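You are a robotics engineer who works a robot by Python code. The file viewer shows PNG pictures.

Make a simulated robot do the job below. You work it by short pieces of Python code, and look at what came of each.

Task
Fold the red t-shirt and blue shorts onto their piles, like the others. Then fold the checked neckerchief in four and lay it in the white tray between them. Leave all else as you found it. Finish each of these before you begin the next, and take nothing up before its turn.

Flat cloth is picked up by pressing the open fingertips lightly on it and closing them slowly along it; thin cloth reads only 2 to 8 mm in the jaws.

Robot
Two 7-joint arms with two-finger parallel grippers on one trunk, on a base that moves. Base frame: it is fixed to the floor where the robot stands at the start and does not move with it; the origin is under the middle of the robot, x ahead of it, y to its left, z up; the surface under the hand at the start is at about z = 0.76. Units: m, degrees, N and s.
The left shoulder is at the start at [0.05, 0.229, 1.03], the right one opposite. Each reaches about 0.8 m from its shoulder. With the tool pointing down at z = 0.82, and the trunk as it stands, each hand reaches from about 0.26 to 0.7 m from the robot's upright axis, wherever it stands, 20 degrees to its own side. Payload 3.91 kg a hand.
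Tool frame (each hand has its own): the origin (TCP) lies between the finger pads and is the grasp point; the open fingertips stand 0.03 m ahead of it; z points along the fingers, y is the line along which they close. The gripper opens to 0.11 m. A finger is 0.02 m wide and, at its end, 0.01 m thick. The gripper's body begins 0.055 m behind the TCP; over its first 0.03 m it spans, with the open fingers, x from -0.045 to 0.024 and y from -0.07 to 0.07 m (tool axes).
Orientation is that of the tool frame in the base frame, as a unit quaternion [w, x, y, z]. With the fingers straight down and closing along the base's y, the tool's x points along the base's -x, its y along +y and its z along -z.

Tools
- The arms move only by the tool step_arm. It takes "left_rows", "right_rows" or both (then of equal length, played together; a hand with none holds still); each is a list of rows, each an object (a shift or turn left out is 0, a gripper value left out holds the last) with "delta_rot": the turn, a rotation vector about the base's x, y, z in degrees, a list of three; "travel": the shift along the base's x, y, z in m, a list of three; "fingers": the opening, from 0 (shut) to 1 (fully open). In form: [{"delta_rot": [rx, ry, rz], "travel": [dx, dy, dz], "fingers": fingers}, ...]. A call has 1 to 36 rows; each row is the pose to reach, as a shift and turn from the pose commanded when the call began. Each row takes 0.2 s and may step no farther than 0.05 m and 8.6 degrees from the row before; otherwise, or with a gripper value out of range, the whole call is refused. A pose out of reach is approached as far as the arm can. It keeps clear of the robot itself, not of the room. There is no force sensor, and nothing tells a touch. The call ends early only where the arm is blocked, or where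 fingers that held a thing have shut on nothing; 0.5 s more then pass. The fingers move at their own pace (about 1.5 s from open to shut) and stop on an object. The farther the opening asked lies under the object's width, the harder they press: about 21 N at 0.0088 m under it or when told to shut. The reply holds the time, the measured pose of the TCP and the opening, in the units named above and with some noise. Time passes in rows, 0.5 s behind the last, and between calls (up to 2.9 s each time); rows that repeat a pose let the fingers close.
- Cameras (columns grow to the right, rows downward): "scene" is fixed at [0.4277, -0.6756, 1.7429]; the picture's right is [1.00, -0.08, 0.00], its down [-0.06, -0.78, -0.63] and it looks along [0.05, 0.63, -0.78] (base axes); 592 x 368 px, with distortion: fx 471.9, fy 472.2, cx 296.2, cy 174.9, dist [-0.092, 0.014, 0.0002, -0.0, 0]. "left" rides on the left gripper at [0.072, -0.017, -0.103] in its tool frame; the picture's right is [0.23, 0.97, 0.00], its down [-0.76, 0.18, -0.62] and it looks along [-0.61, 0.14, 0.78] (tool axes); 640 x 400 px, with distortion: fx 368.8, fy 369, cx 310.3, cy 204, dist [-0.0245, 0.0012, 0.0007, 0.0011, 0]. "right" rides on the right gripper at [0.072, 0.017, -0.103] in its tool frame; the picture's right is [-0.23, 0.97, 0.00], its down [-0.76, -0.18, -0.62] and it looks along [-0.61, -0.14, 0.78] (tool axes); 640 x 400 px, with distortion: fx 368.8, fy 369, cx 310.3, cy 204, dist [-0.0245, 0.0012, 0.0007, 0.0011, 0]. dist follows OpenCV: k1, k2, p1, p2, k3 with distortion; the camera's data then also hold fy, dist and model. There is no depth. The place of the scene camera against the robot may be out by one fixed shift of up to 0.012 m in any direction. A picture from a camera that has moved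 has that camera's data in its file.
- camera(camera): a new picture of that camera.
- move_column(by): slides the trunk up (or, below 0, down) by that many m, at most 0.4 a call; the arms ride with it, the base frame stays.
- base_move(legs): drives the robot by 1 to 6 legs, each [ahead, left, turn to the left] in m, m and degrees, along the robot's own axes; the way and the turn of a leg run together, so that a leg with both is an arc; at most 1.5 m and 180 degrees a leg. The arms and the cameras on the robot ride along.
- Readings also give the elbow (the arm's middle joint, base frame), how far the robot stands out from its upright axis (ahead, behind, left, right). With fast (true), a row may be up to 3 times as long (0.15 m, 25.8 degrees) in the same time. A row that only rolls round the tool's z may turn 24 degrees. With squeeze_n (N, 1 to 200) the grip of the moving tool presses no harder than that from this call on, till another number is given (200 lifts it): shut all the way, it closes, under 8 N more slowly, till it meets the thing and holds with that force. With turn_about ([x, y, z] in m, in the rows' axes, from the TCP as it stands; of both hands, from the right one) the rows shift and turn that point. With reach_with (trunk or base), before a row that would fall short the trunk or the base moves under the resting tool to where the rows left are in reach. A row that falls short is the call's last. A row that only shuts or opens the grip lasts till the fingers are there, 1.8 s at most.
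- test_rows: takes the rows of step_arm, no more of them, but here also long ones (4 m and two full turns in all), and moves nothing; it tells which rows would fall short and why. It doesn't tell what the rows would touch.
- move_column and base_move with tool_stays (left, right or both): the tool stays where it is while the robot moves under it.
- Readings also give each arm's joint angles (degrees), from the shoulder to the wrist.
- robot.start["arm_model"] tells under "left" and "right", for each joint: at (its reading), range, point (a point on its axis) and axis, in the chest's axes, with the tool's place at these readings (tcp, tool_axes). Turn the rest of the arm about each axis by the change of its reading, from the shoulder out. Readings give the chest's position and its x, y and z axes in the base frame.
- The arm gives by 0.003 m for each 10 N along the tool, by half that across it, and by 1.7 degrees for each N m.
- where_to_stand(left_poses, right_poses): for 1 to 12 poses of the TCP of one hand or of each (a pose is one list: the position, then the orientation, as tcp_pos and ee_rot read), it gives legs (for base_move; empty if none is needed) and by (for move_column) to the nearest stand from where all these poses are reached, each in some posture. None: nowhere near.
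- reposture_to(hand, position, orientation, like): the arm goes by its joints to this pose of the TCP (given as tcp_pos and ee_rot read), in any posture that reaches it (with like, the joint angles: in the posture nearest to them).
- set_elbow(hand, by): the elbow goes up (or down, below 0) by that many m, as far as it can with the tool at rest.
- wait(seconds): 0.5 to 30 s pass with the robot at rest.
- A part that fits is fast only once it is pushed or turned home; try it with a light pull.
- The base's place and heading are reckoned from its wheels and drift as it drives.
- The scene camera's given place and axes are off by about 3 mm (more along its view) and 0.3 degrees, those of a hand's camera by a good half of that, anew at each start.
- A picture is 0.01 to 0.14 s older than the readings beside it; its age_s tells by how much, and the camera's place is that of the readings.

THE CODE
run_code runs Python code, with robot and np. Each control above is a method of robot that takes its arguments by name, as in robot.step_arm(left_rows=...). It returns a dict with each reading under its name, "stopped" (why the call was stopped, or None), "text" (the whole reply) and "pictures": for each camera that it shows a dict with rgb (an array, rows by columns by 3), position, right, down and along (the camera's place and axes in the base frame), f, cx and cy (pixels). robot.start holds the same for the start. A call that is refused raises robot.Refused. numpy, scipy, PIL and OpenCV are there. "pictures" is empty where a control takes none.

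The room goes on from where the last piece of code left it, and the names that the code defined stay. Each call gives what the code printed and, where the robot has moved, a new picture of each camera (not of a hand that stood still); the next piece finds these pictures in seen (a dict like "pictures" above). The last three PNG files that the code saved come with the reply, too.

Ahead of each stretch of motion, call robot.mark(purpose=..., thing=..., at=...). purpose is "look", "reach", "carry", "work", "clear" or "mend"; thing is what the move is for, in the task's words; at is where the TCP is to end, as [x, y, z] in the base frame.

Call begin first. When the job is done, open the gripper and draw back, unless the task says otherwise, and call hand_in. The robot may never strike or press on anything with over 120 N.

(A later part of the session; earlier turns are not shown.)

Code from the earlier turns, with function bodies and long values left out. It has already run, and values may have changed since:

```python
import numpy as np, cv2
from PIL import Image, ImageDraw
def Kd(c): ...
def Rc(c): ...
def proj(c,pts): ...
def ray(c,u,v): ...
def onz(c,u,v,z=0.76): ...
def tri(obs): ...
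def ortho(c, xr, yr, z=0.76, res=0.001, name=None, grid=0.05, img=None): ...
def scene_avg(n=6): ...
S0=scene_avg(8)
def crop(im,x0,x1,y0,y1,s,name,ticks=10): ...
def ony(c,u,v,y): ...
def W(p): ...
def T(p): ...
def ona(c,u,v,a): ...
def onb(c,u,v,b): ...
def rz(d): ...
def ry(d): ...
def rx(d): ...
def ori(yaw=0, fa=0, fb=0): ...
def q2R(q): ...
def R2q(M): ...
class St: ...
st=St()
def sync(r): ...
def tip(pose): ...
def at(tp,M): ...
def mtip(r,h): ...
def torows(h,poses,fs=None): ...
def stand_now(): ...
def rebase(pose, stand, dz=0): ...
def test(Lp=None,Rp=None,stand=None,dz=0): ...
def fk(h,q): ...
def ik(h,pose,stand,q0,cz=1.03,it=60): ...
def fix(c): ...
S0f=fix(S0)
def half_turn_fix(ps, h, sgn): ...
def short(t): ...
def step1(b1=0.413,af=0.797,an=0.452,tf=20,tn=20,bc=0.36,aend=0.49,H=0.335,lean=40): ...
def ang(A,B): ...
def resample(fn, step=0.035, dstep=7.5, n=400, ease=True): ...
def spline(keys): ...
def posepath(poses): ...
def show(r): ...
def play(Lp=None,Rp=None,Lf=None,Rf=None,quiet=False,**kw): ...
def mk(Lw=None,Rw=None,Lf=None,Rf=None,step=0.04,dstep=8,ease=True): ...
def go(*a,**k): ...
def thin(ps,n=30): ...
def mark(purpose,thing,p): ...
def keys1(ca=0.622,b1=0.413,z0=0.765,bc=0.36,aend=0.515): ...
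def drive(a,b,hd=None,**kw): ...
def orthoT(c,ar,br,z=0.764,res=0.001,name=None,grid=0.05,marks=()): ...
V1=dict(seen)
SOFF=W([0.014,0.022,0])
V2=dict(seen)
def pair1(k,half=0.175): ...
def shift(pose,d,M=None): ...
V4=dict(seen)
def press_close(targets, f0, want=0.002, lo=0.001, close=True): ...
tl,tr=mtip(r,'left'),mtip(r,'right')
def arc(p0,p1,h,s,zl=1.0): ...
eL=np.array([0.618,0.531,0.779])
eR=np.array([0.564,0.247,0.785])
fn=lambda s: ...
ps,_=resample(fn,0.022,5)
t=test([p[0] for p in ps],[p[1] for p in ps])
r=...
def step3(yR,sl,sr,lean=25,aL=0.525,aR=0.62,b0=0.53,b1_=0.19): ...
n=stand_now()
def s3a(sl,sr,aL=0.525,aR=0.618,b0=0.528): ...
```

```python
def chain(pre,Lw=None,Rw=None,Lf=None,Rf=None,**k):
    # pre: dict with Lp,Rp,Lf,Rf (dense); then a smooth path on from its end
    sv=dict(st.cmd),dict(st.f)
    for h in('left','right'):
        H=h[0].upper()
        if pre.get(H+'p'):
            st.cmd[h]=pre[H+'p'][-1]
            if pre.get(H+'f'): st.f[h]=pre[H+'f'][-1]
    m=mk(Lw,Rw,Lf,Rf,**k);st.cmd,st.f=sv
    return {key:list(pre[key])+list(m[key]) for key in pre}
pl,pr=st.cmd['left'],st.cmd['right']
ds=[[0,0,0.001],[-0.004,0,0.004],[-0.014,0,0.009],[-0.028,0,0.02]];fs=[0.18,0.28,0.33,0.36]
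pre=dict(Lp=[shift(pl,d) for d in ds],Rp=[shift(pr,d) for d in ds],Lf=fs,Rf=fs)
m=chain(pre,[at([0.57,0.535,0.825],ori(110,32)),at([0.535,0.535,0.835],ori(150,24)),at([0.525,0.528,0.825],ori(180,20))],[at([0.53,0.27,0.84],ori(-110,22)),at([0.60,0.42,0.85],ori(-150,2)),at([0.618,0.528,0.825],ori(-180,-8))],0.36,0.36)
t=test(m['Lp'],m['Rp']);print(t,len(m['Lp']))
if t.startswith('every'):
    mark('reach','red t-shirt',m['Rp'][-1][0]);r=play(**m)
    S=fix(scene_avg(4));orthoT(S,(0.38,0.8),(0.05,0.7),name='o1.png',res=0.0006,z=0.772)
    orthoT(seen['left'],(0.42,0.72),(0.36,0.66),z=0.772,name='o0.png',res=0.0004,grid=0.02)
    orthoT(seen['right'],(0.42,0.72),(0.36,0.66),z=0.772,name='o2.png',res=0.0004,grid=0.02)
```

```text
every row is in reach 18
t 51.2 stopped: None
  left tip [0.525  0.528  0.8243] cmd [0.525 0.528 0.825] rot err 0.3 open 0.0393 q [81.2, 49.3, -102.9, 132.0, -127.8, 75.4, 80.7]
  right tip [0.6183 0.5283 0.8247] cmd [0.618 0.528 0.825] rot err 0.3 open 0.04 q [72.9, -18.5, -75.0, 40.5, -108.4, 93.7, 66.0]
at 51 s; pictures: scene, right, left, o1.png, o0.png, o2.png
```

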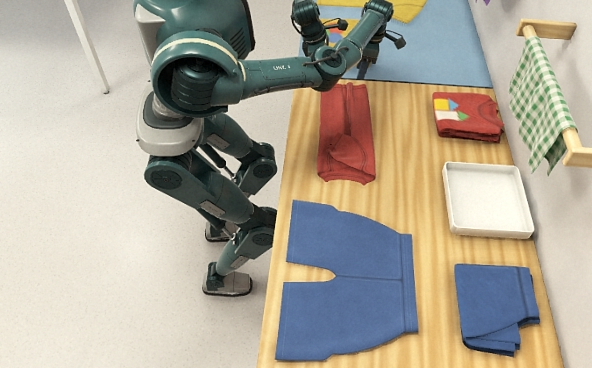

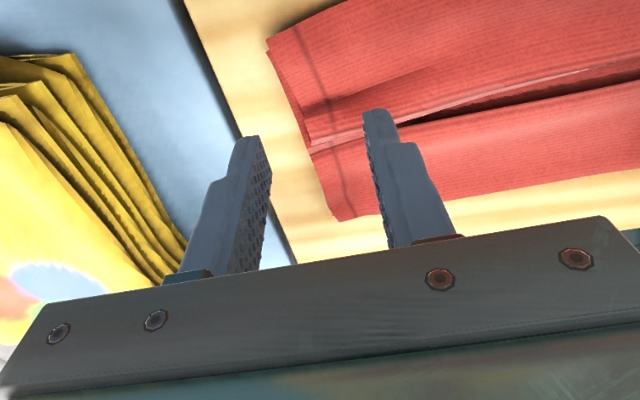

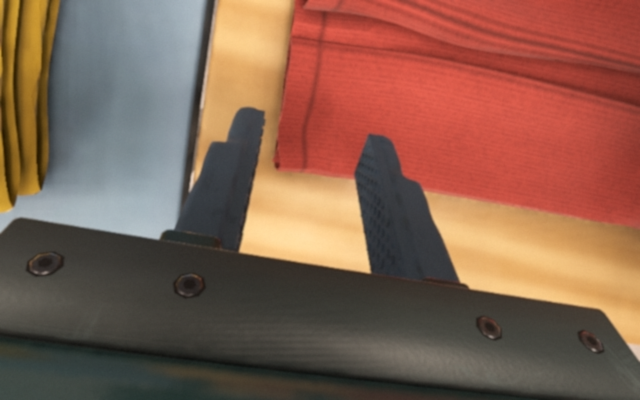

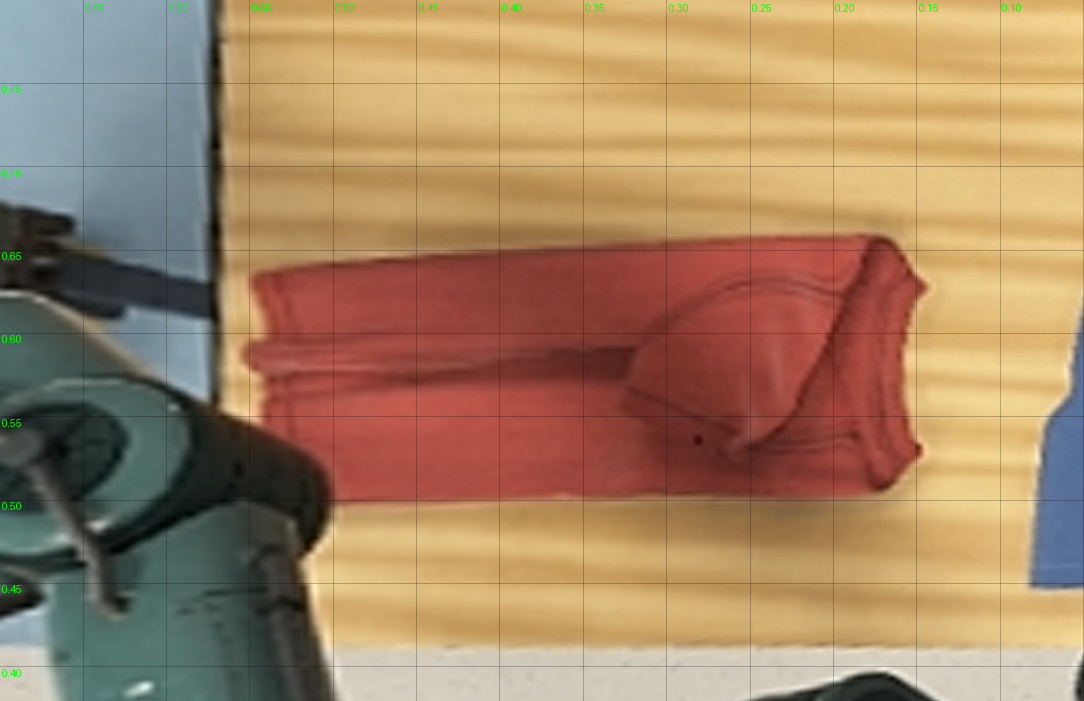

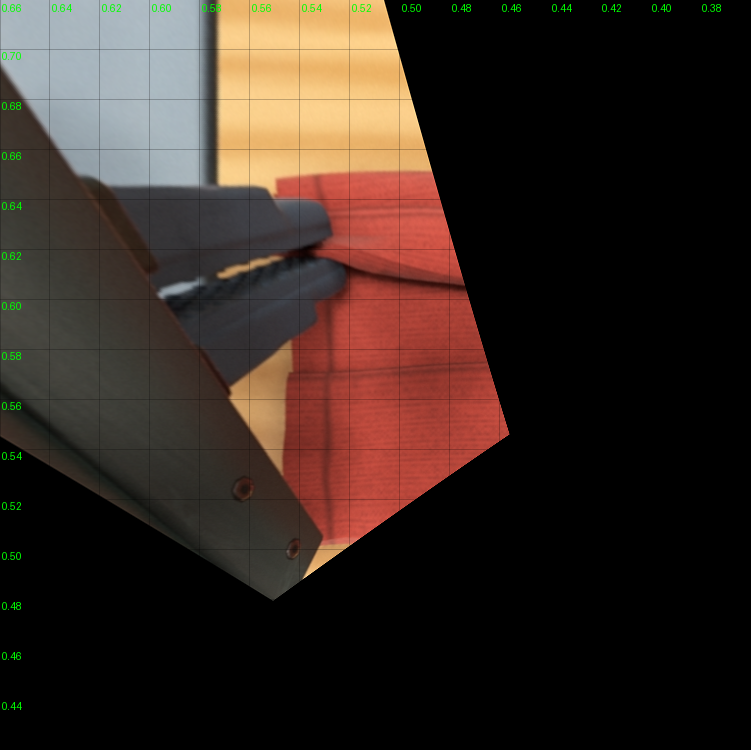

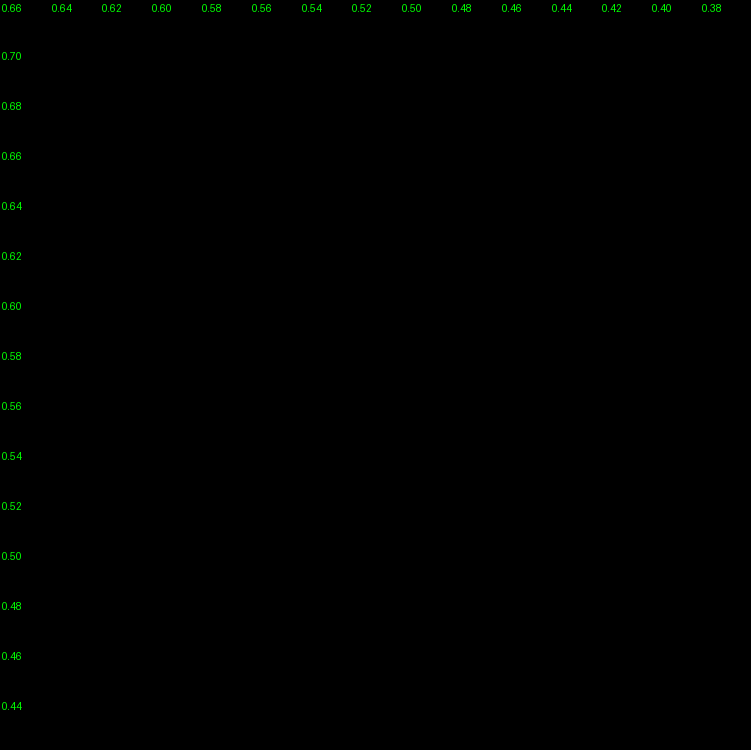

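```python
V5=dict(seen)
def side_by_side(names,out):
    ims=[Image.open(n) for n in names];I=Image.new('RGB',(sum(i.width for i in ims),max(i.height for i in ims)));x=0
    for i in ims: I.paste(i,(x,0));x+=i.width
    I.save(out)
orthoT(V5['left'],(0.42,0.72),(0.36,0.66),z=0.772,name='/tmp/a.png',res=0.0004,grid=0.02)
orthoT(V5['right'],(0.42,0.72),(0.36,0.66),z=0.772,name='/tmp/b.png',res=0.0004,grid=0.02)
side_by_side(['/tmp/a.png','/tmp/b.png'],'o0.png')
crop(S['rgb'],300,400,70,200,9,'c0.png')
crop(V5['right']['rgb'],240,640,0,240,4,'c1.png',20)
```

```text
at 51 s; pictures: o0.png, c0.png, c1.png
```

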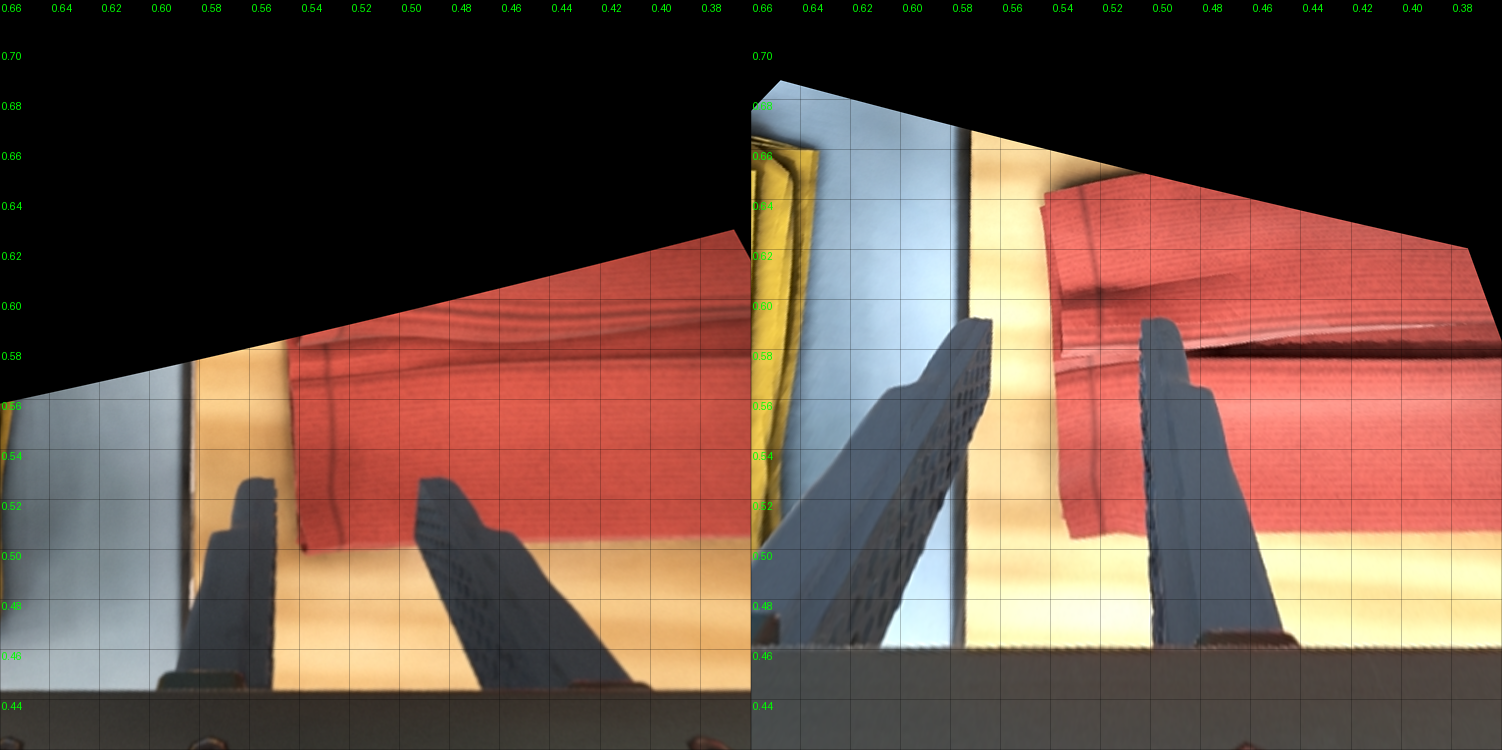

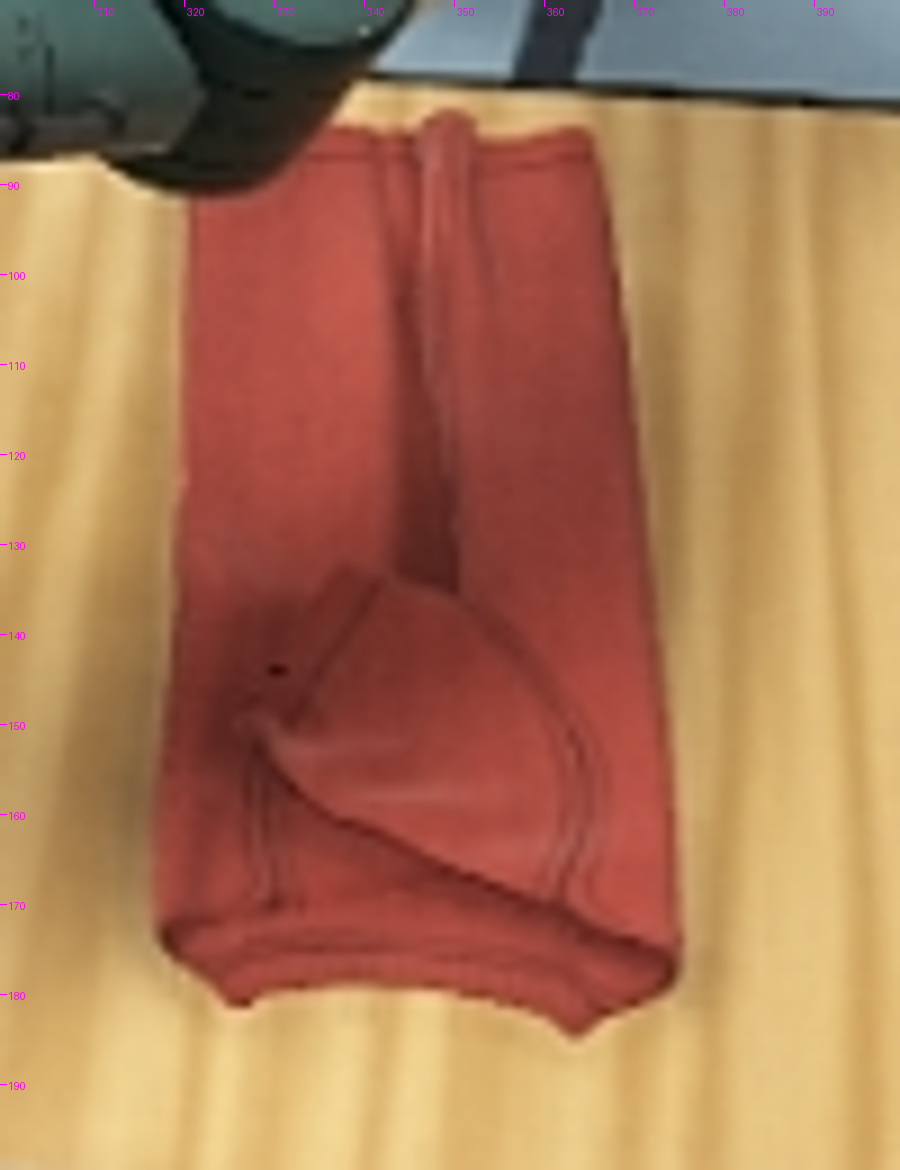

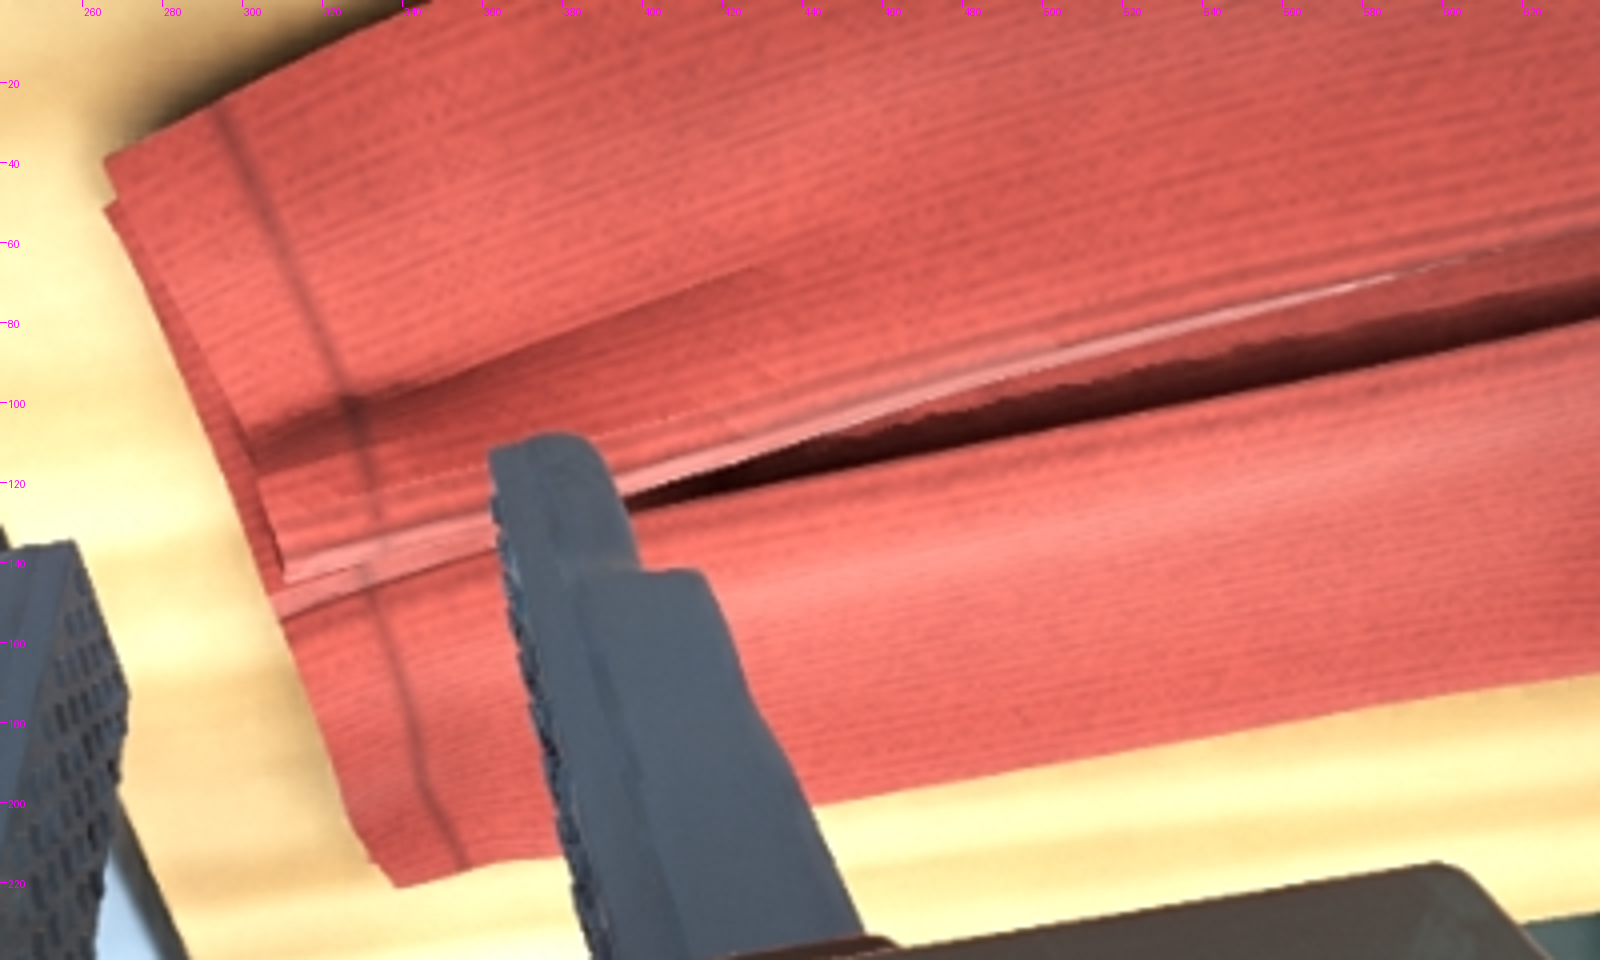

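```python
tg={'left':at([0.527,0.514,0.765],ori(180,20)),'right':at([0.620,0.512,0.7615],ori(-180,-8))}
print(test([tg['left']],[tg['right']]))
mark('reach','red t-shirt',tg['right'][0]);r=press_close(tg,0.38,want=0.0025)
```

```text
every row is in reach
t 53.2 stopped: None
  left tip [0.5277 0.5131 0.7694] cmd [0.527 0.514 0.765] rot err 0.4 open 0.0426 q [73.4, 44.3, -105.6, 126.1, -137.1, 72.9, 83.6]
  right tip [0.6202 0.512  0.7633] cmd [0.62   0.512  0.7615] rot err 0.1 open 0.04 q [67.3, -16.8, -78.4, 39.2, -110.5, 87.6, 63.5]
t 55.6 stopped: None
  left tip [0.5277 0.5132 0.7697] cmd [0.527  0.514  0.7669] rot err 0.2 open 0.0069 q [74.5, 44.0, -106.7, 125.9, -136.6, 72.3, 83.9]
  right tip [0.6202 0.513  0.7632] cmd [0.62   0.512  0.7608] rot err 0.4 open 0.0053 q [67.2, -16.8, -78.5, 39.0, -110.4, 87.4, 63.1]
at 56 s; pictures: scene, right, left
```

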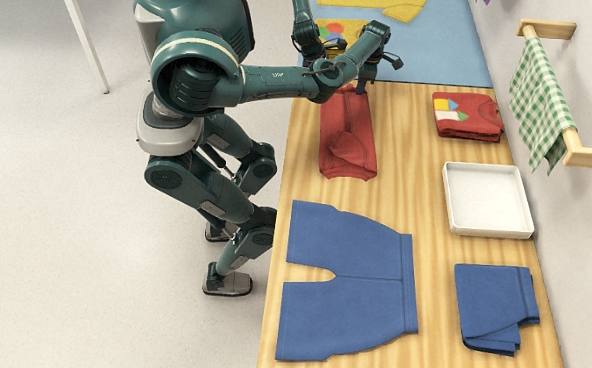

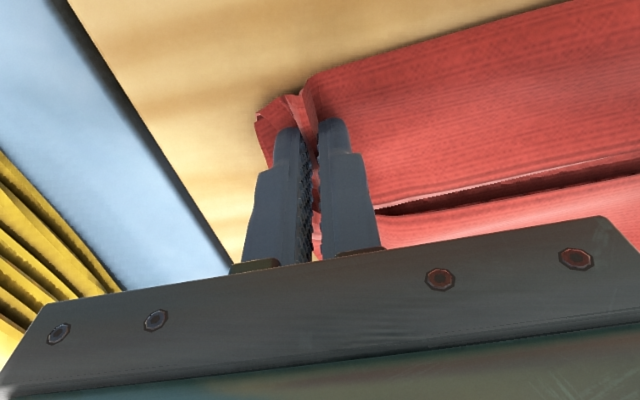

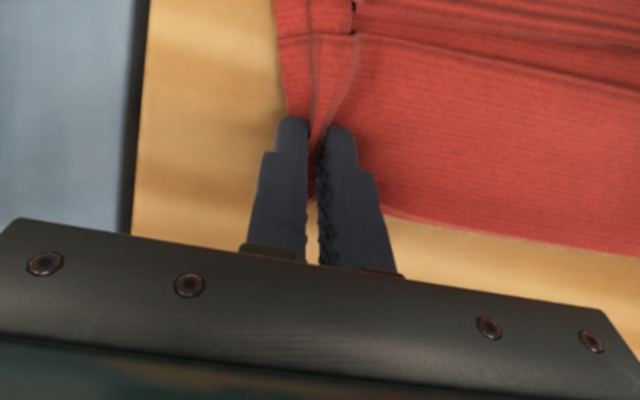

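```python
S=fix(scene_avg(4));orthoT(S,(0.42,0.72),(0.05,0.6),name='o1.png',res=0.0005,z=0.766)
tl,tr=mtip(r,'left'),mtip(r,'right');dR=tr-tl
def pair3(k):
    a,b,z,lean=k;p=np.array([a,b,z])
    return at(p,ori(180,20,lean)),at(p+dR,ori(-180,-8,lean))
K1=[(tl[0],tl[1],tl[2],0),(tl[0],tl[1]-0.012,tl[2]+0.05,0),(tl[0]+0.002,tl[1]-0.05,tl[2]+0.105,3),(tl[0]+0.004,0.40,tl[2]+0.138,8)]
sp1=spline(K1);p1,_=resample(lambda s:pair3(sp1(s)),0.028,6)
for db in (0.10,0.125,0.15):
    K2=[(tl[0]+0.004,0.40-db,tl[2]+0.138,8),(tl[0]+0.006,0.225,tl[2]+0.09,18),(tl[0]+0.008,0.195,tl[2]+0.05,25),(tl[0]+0.008,0.19,0.787,28)]
    sp2=spline(K2);p2,_=resample(lambda s:pair3(sp2(s)),0.025,6);n=stand_now()
    q=[(rebase(a,(n[0],n[1]-db,n[2])),rebase(b,(n[0],n[1]-db,n[2]))) for a,b in p2]
    print(db,short(test([p[0] for p in p1+q],[p[1] for p in p1+q])))
```

```text
0.1 OK
0.125 OK
0.15 OK
at 56 s; pictures: scene, o1.png
```

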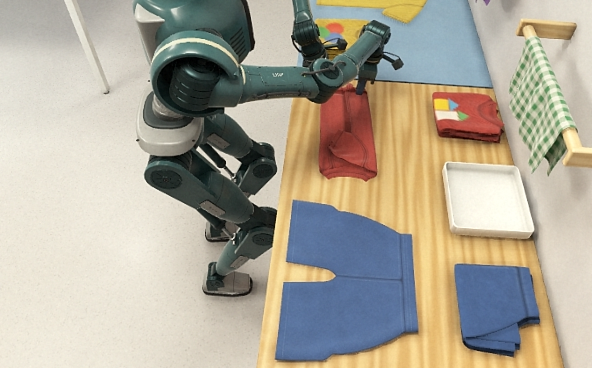

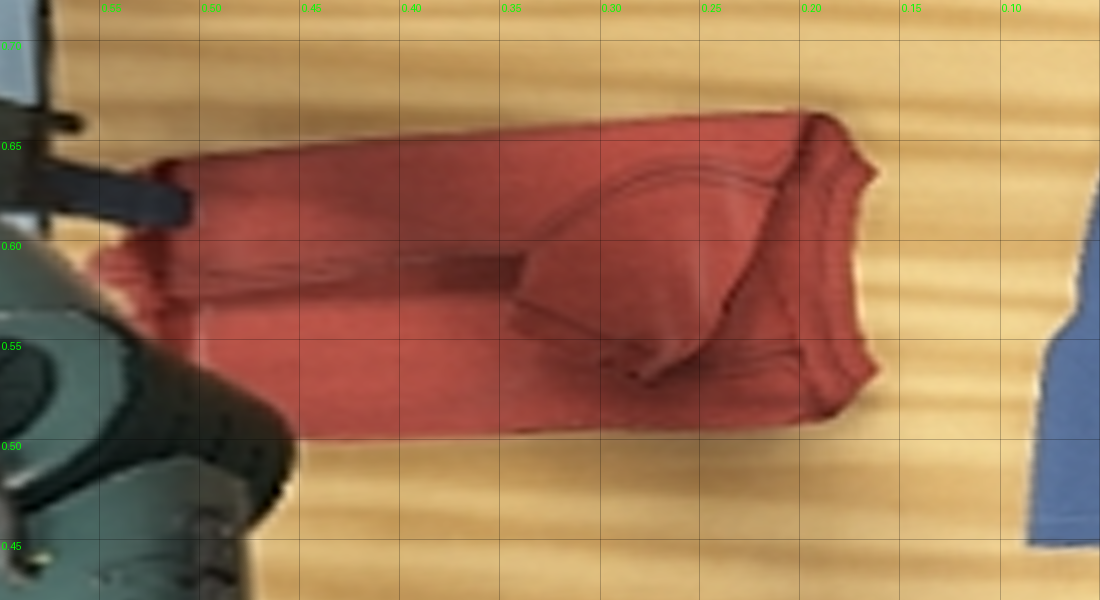

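```python
mark('work','red t-shirt',at([0.635,0.19,0.785],ori(-180,-8,28))[0])
r=play([p[0] for p in p1],[p[1] for p in p1])
if not r['stopped']:
    n=stand_now();r=drive(n[0],n[1]-0.105);print(r['stopped'],stand_now());show(r)
    S=fix(scene_avg(4));crop(S['rgb'],280,420,40,210,7,'c0.png')
```

```text
t 57.7 stopped: None
  left tip [0.5313 0.4007 0.908 ] cmd [0.5317 0.4    0.9077] rot err 0.2 open 0.0067 q [89.6, 16.5, -93.1, 122.3, -111.2, 97.6, 94.9]
  right tip [0.6242 0.4    0.9013] cmd [0.6242 0.3997 0.9012] rot err 0.1 open 0.0053 q [71.9, 13.1, -66.8, 83.7, -100.1, 100.5, 74.6]
None (np.float64(0.17522150040670117), np.float64(0.21974131563095825), np.float64(8.9))
t 59.5 stopped: None
  left tip [0.5321 0.2956 0.9079] cmd [0.5321 0.2956 0.9079] rot err 0.0 open 0.0067 q [89.6, 16.5, -93.0, 122.3, -111.3, 97.5, 94.8]
  right tip [0.6249 0.2953 0.9012] cmd [0.6249 0.2953 0.9012] rot err 0.0 open 0.0053 q [72.0, 13.1, -66.9, 83.6, -100.2, 100.5, 74.6]
at 60 s; pictures: scene, right, left, c0.png
```

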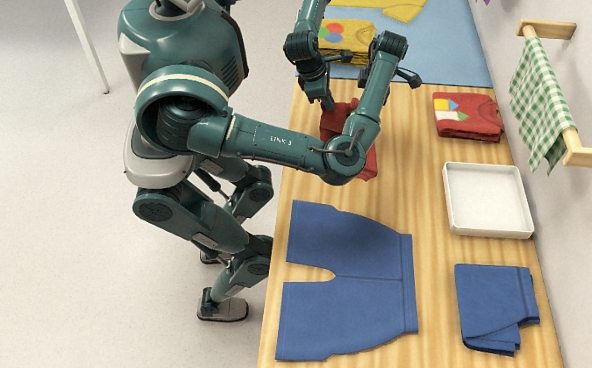

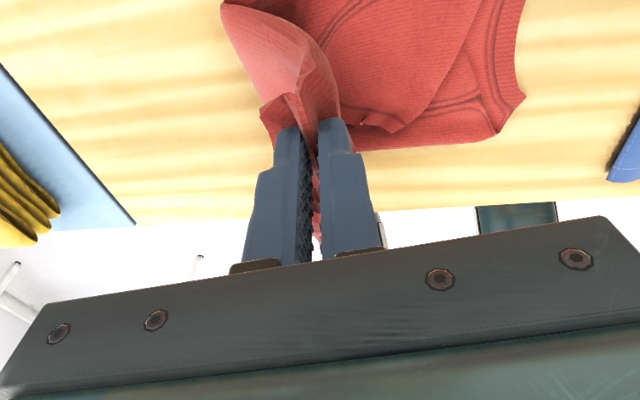

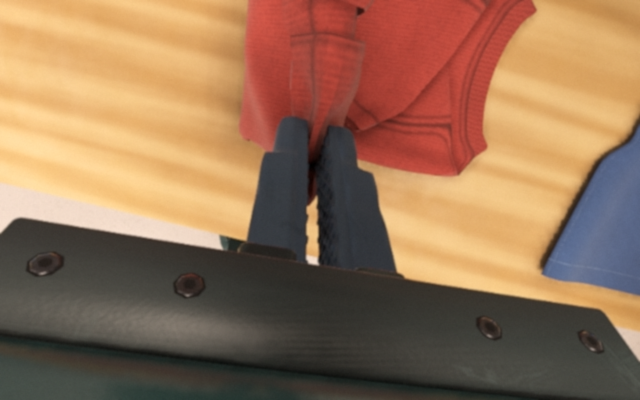

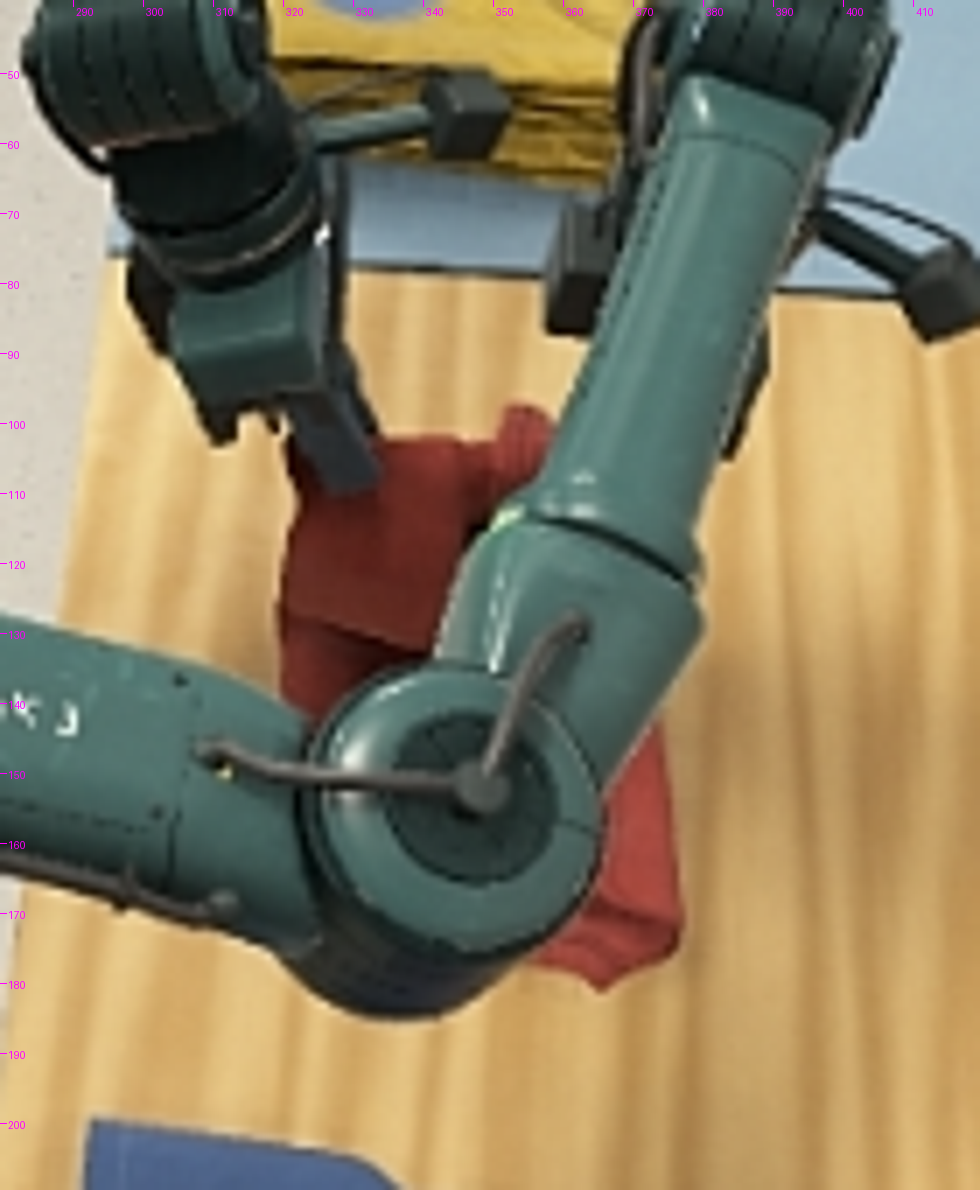

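```python
V6=dict(seen)
print('neck',T(onz(V6['left'],536,7,0.764)),T(onz(V6['left'],487,146,0.764)),T(onz(V6['right'],526,97,0.764)),'corner',T(onz(V6['left'],457,175,0.768)),T(onz(V6['right'],492,137,0.768)))
tl,tr=mtip(r,'left'),mtip(r,'right');dR=tr-tl
K2=[(tl[0],tl[1],tl[2],8),(0.536,0.232,0.865,17),(0.540,0.200,0.82,25),(0.542,0.190,0.787,28)]
sp2=spline(K2);p2,_=resample(lambda s:pair3(sp2(s)),0.024,6)
t=test([p[0] for p in p2],[p[1] for p in p2]);print(t)
if t.startswith('every'):
    r=play([p[0] for p in p2],[p[1] for p in p2])
    S=fix(scene_avg(4));crop(S['rgb'],280,420,60,230,7,'c0.png')
```

```text
neck [0.64063676 0.16544089 0.764     ] [0.53959729 0.16502319 0.764     ] [0.53983963 0.16462813 0.764     ] corner [0.51278146 0.18154559 0.768     ] [0.50848304 0.18545052 0.768     ]
every row is in reach
t 61.9 stopped: None
  left tip [0.5419 0.1895 0.7874] cmd [0.542 0.19  0.787] rot err 0.3 open 0.0062 q [79.9, -19.5, -111.8, 82.7, -114.5, 100.1, 92.9]
  right tip [0.6343 0.1891 0.7806] cmd [0.6348 0.1897 0.7802] rot err 0.2 open 0.0051 q [48.6, 38.3, -59.9, 93.2, -97.8, 75.6, 50.0]
at 62 s; pictures: scene, right, left, c0.png
```

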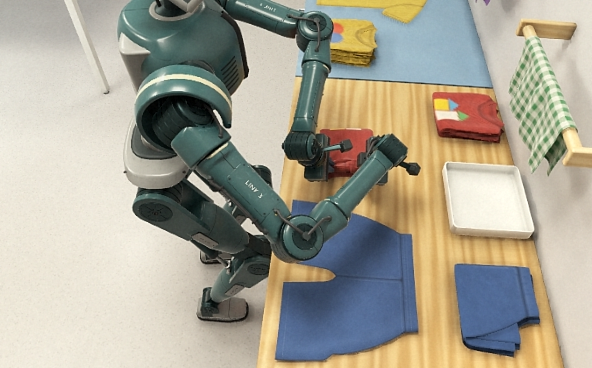

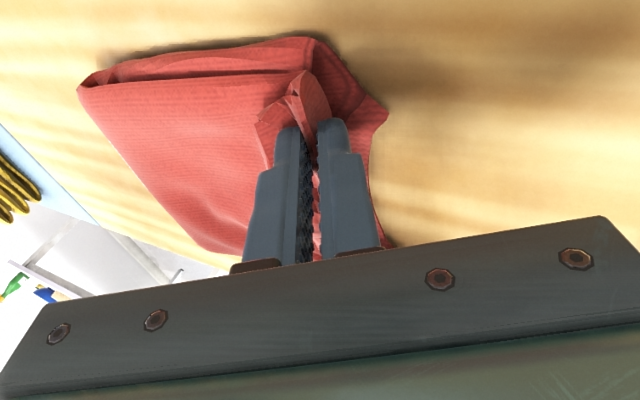

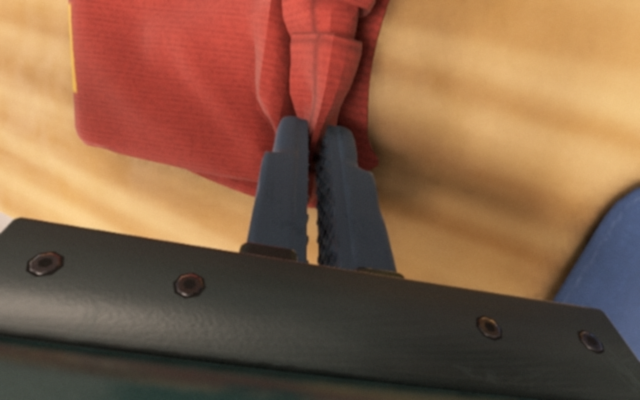

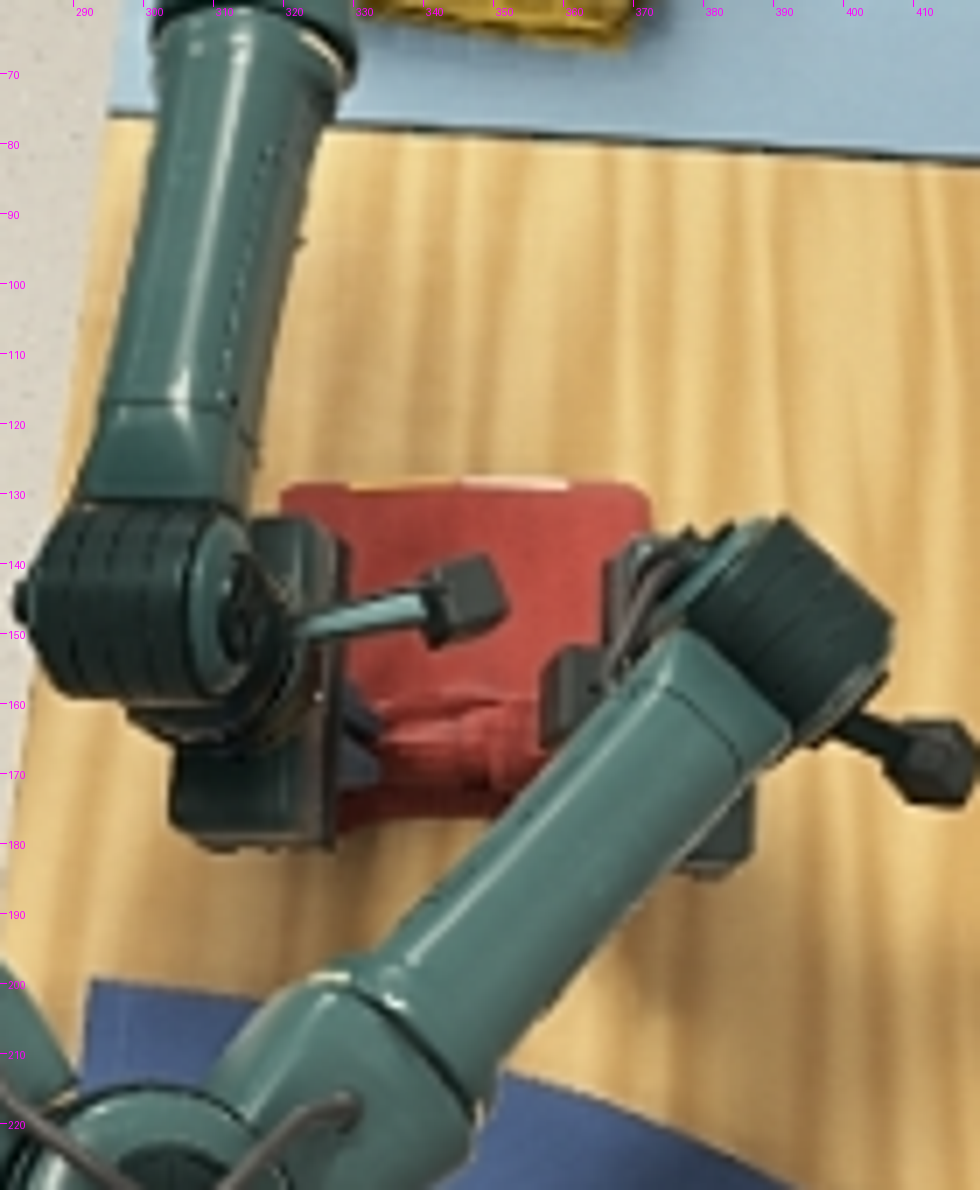

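```python
pl,pr=st.cmd['left'],st.cmd['right']
ds=[[0,0,0.001],[0,-0.004,0.004],[0,-0.014,0.009],[0,-0.028,0.02]];fs=[0.18,0.28,0.33,0.36]
pre=dict(Lp=[shift(pl,d,ori(180,20,l)) for d,l in zip(ds,(28,27,24,20))],Rp=[shift(pr,d,ori(-180,-8,l)) for d,l in zip(ds,(28,27,24,20))],Lf=fs,Rf=fs)
m=chain(pre,[at([0.54,0.17,0.845],ori(180,20,12)),at([0.535,0.25,0.85],ori(180,18,4)),at([0.53,0.315,0.835],ori(180,16))],[at([0.635,0.17,0.84],ori(-180,-8,12)),at([0.635,0.25,0.85],ori(-180,-10,4)),at([0.635,0.315,0.835],ori(-180,-12))],0.45,0.45)
t=test(m['Lp'],m['Rp']);print(t,len(m['Lp']))
def look(ar,br,z,res=0.0004):
    out={}
    for h in('left','right'):
        out[h]=robot.camera(camera=h)['pictures'][h];orthoT(out[h],ar,br,z=z,name='/tmp/%s.png'%h,res=res,grid=0.02)
    side_by_side(['/tmp/left.png','/tmp/right.png'],'o0.png');out['scene']=fix(scene_avg(4));return out
if t.startswith('every'):
    mark('reach','red t-shirt',m['Rp'][-1][0]);r=play(**m)
    V7=look((0.44,0.72),(0.10,0.42),0.778);crop(V7['scene']['rgb'],280,420,60,230,7,'c0.png')
```

```text
every row is in reach 11
t 65.4 stopped: None
  left tip [0.5299 0.315  0.8348] cmd [0.53  0.315 0.835] rot err 0.3 open 0.0497 q [83.0, 26.0, -100.3, 123.0, -118.8, 82.3, 91.5]
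  right tip [0.6353 0.3147 0.8355] cmd [0.635 0.315 0.835] rot err 0.2 open 0.0497 q [70.3, 3.0, -72.6, 64.9, -103.6, 100.2, 68.1]
at 65 s; pictures: scene, right, left, right.png, o0.png, c0.png
```

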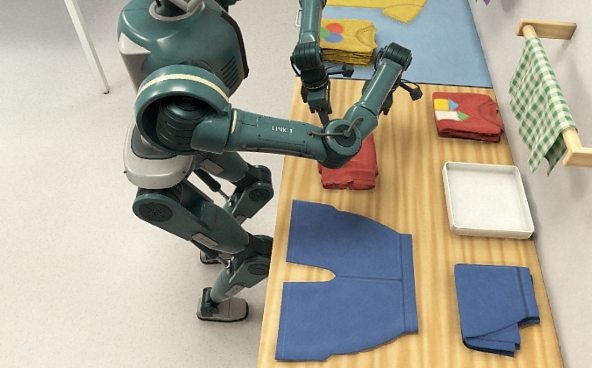

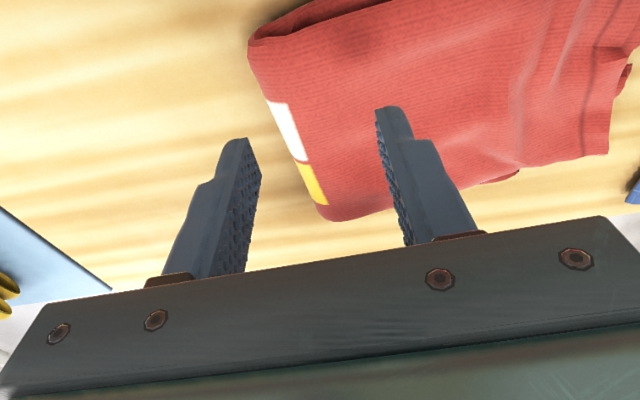

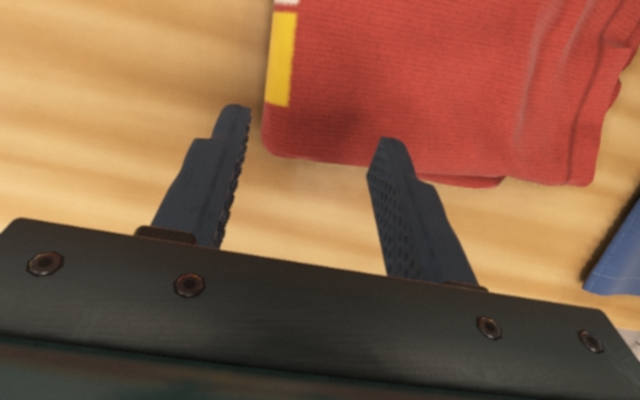

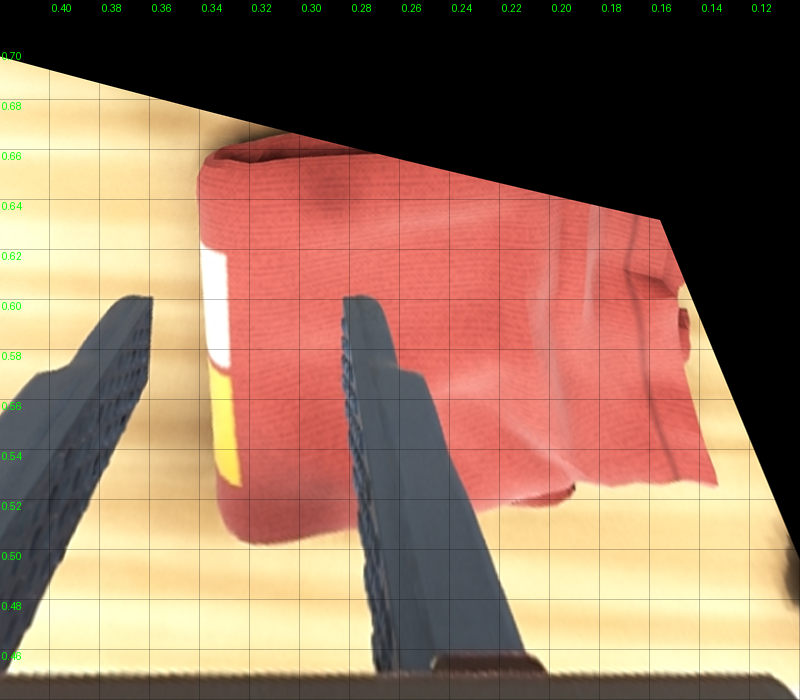

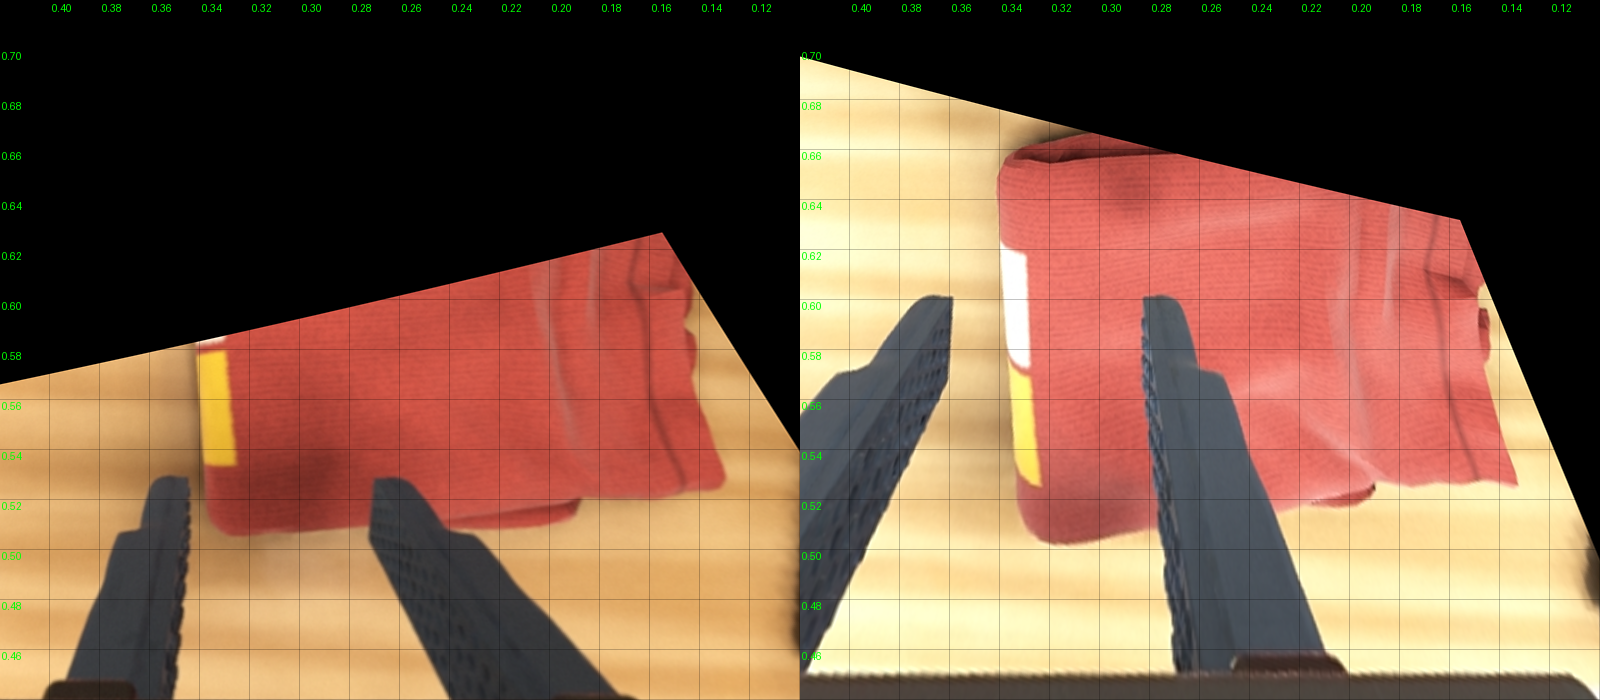

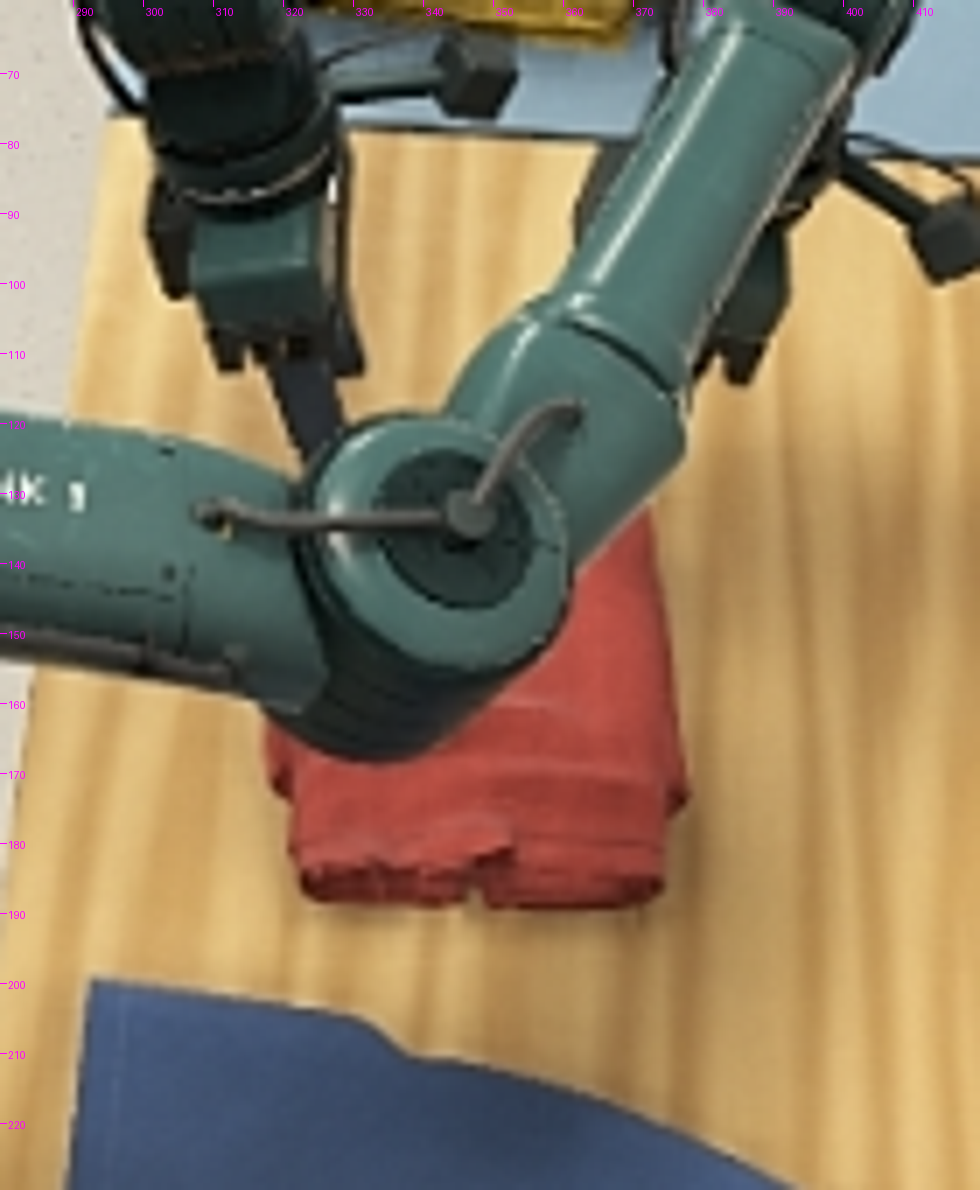

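```python
tg={'left':at([0.533,0.3185,0.7685],ori(180,16,-9)),'right':at([0.632,0.322,0.765],ori(-180,-10,-9))}
m=mk([shift(tg['left'],[0,0.004,0.03]),tg['left']],[shift(tg['right'],[0,0.004,0.03]),tg['right']],0.39,0.39,step=0.02)
t=test(m['Lp'],m['Rp']);print(t)
if t.startswith('every'):
    mark('reach','red t-shirt',tg['right'][0]);r=play(**m)
# pile from two views
print('pile corners',[T(tri(o)[0]).round(3) for o in [[(V1['right'],372.5,198),(S0f|{'position':S0['position']-SOFF},438,128)],[(V2['right'],519,156),(S0f|{'position':S0['position']-SOFF},432.5,92.5)],[(V2['right'],291,208),(V1['right'],408,203)],[(V2['right'],457,171),(V1['right'],488,197)]]])
```

```text
every row is in reach
t 66.8 stopped: None
  left tip [0.5332 0.3189 0.7697] cmd [0.533  0.3185 0.7685] rot err 0.1 open 0.0428 q [74.2, 32.1, -104.2, 119.8, -129.4, 67.7, 89.3]
  right tip [0.6315 0.322  0.7656] cmd [0.632 0.322 0.765] rot err 0.2 open 0.0432 q [67.6, -5.8, -80.6, 51.1, -109.1, 97.1, 66.0]
pile corners [array([0.833, 0.342, 0.796]), array([0.838, 0.498, 0.795]), array([0.837, 0.38 , 0.798]), array([0.834, 0.465, 0.797])]
at 67 s; pictures: scene, right, left
```

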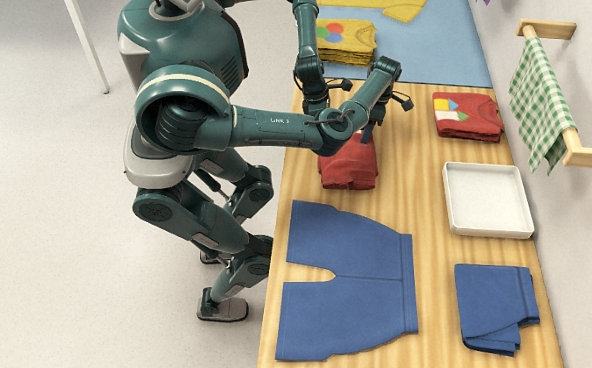

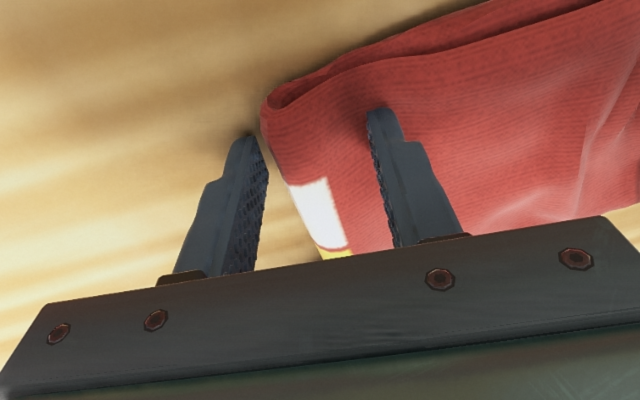

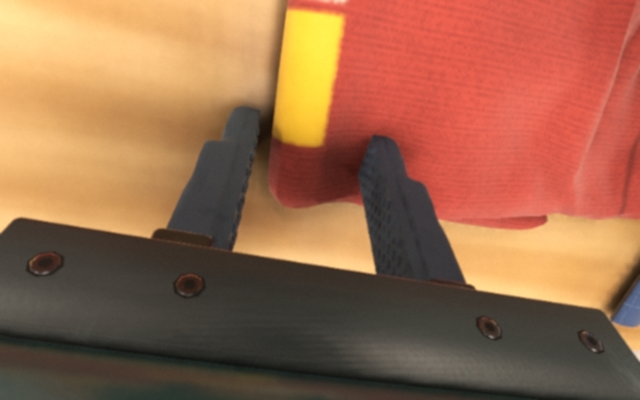

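```python
fs=[0.33,0.27,0.21,0.15,0.0,0.0];dz=[0,0.0003,0.0006,0.001,0.0015,0.0015]
r=play([shift(tg['left'],[0,0,d]) for d in dz],[shift(tg['right'],[0,0,d]) for d in dz],fs,fs)
```

```text
t 70.2 stopped: None
  left tip [0.5334 0.318  0.7716] cmd [0.533  0.3185 0.77  ] rot err 0.6 open 0.0083 q [74.2, 32.4, -104.0, 120.1, -129.5, 67.4, 89.0]
  right tip [0.6315 0.322  0.7678] cmd [0.632  0.322  0.7665] rot err 0.2 open 0.0087 q [67.8, -5.9, -80.6, 51.1, -109.0, 97.4, 65.8]
at 70 s; pictures: scene, right, left
```

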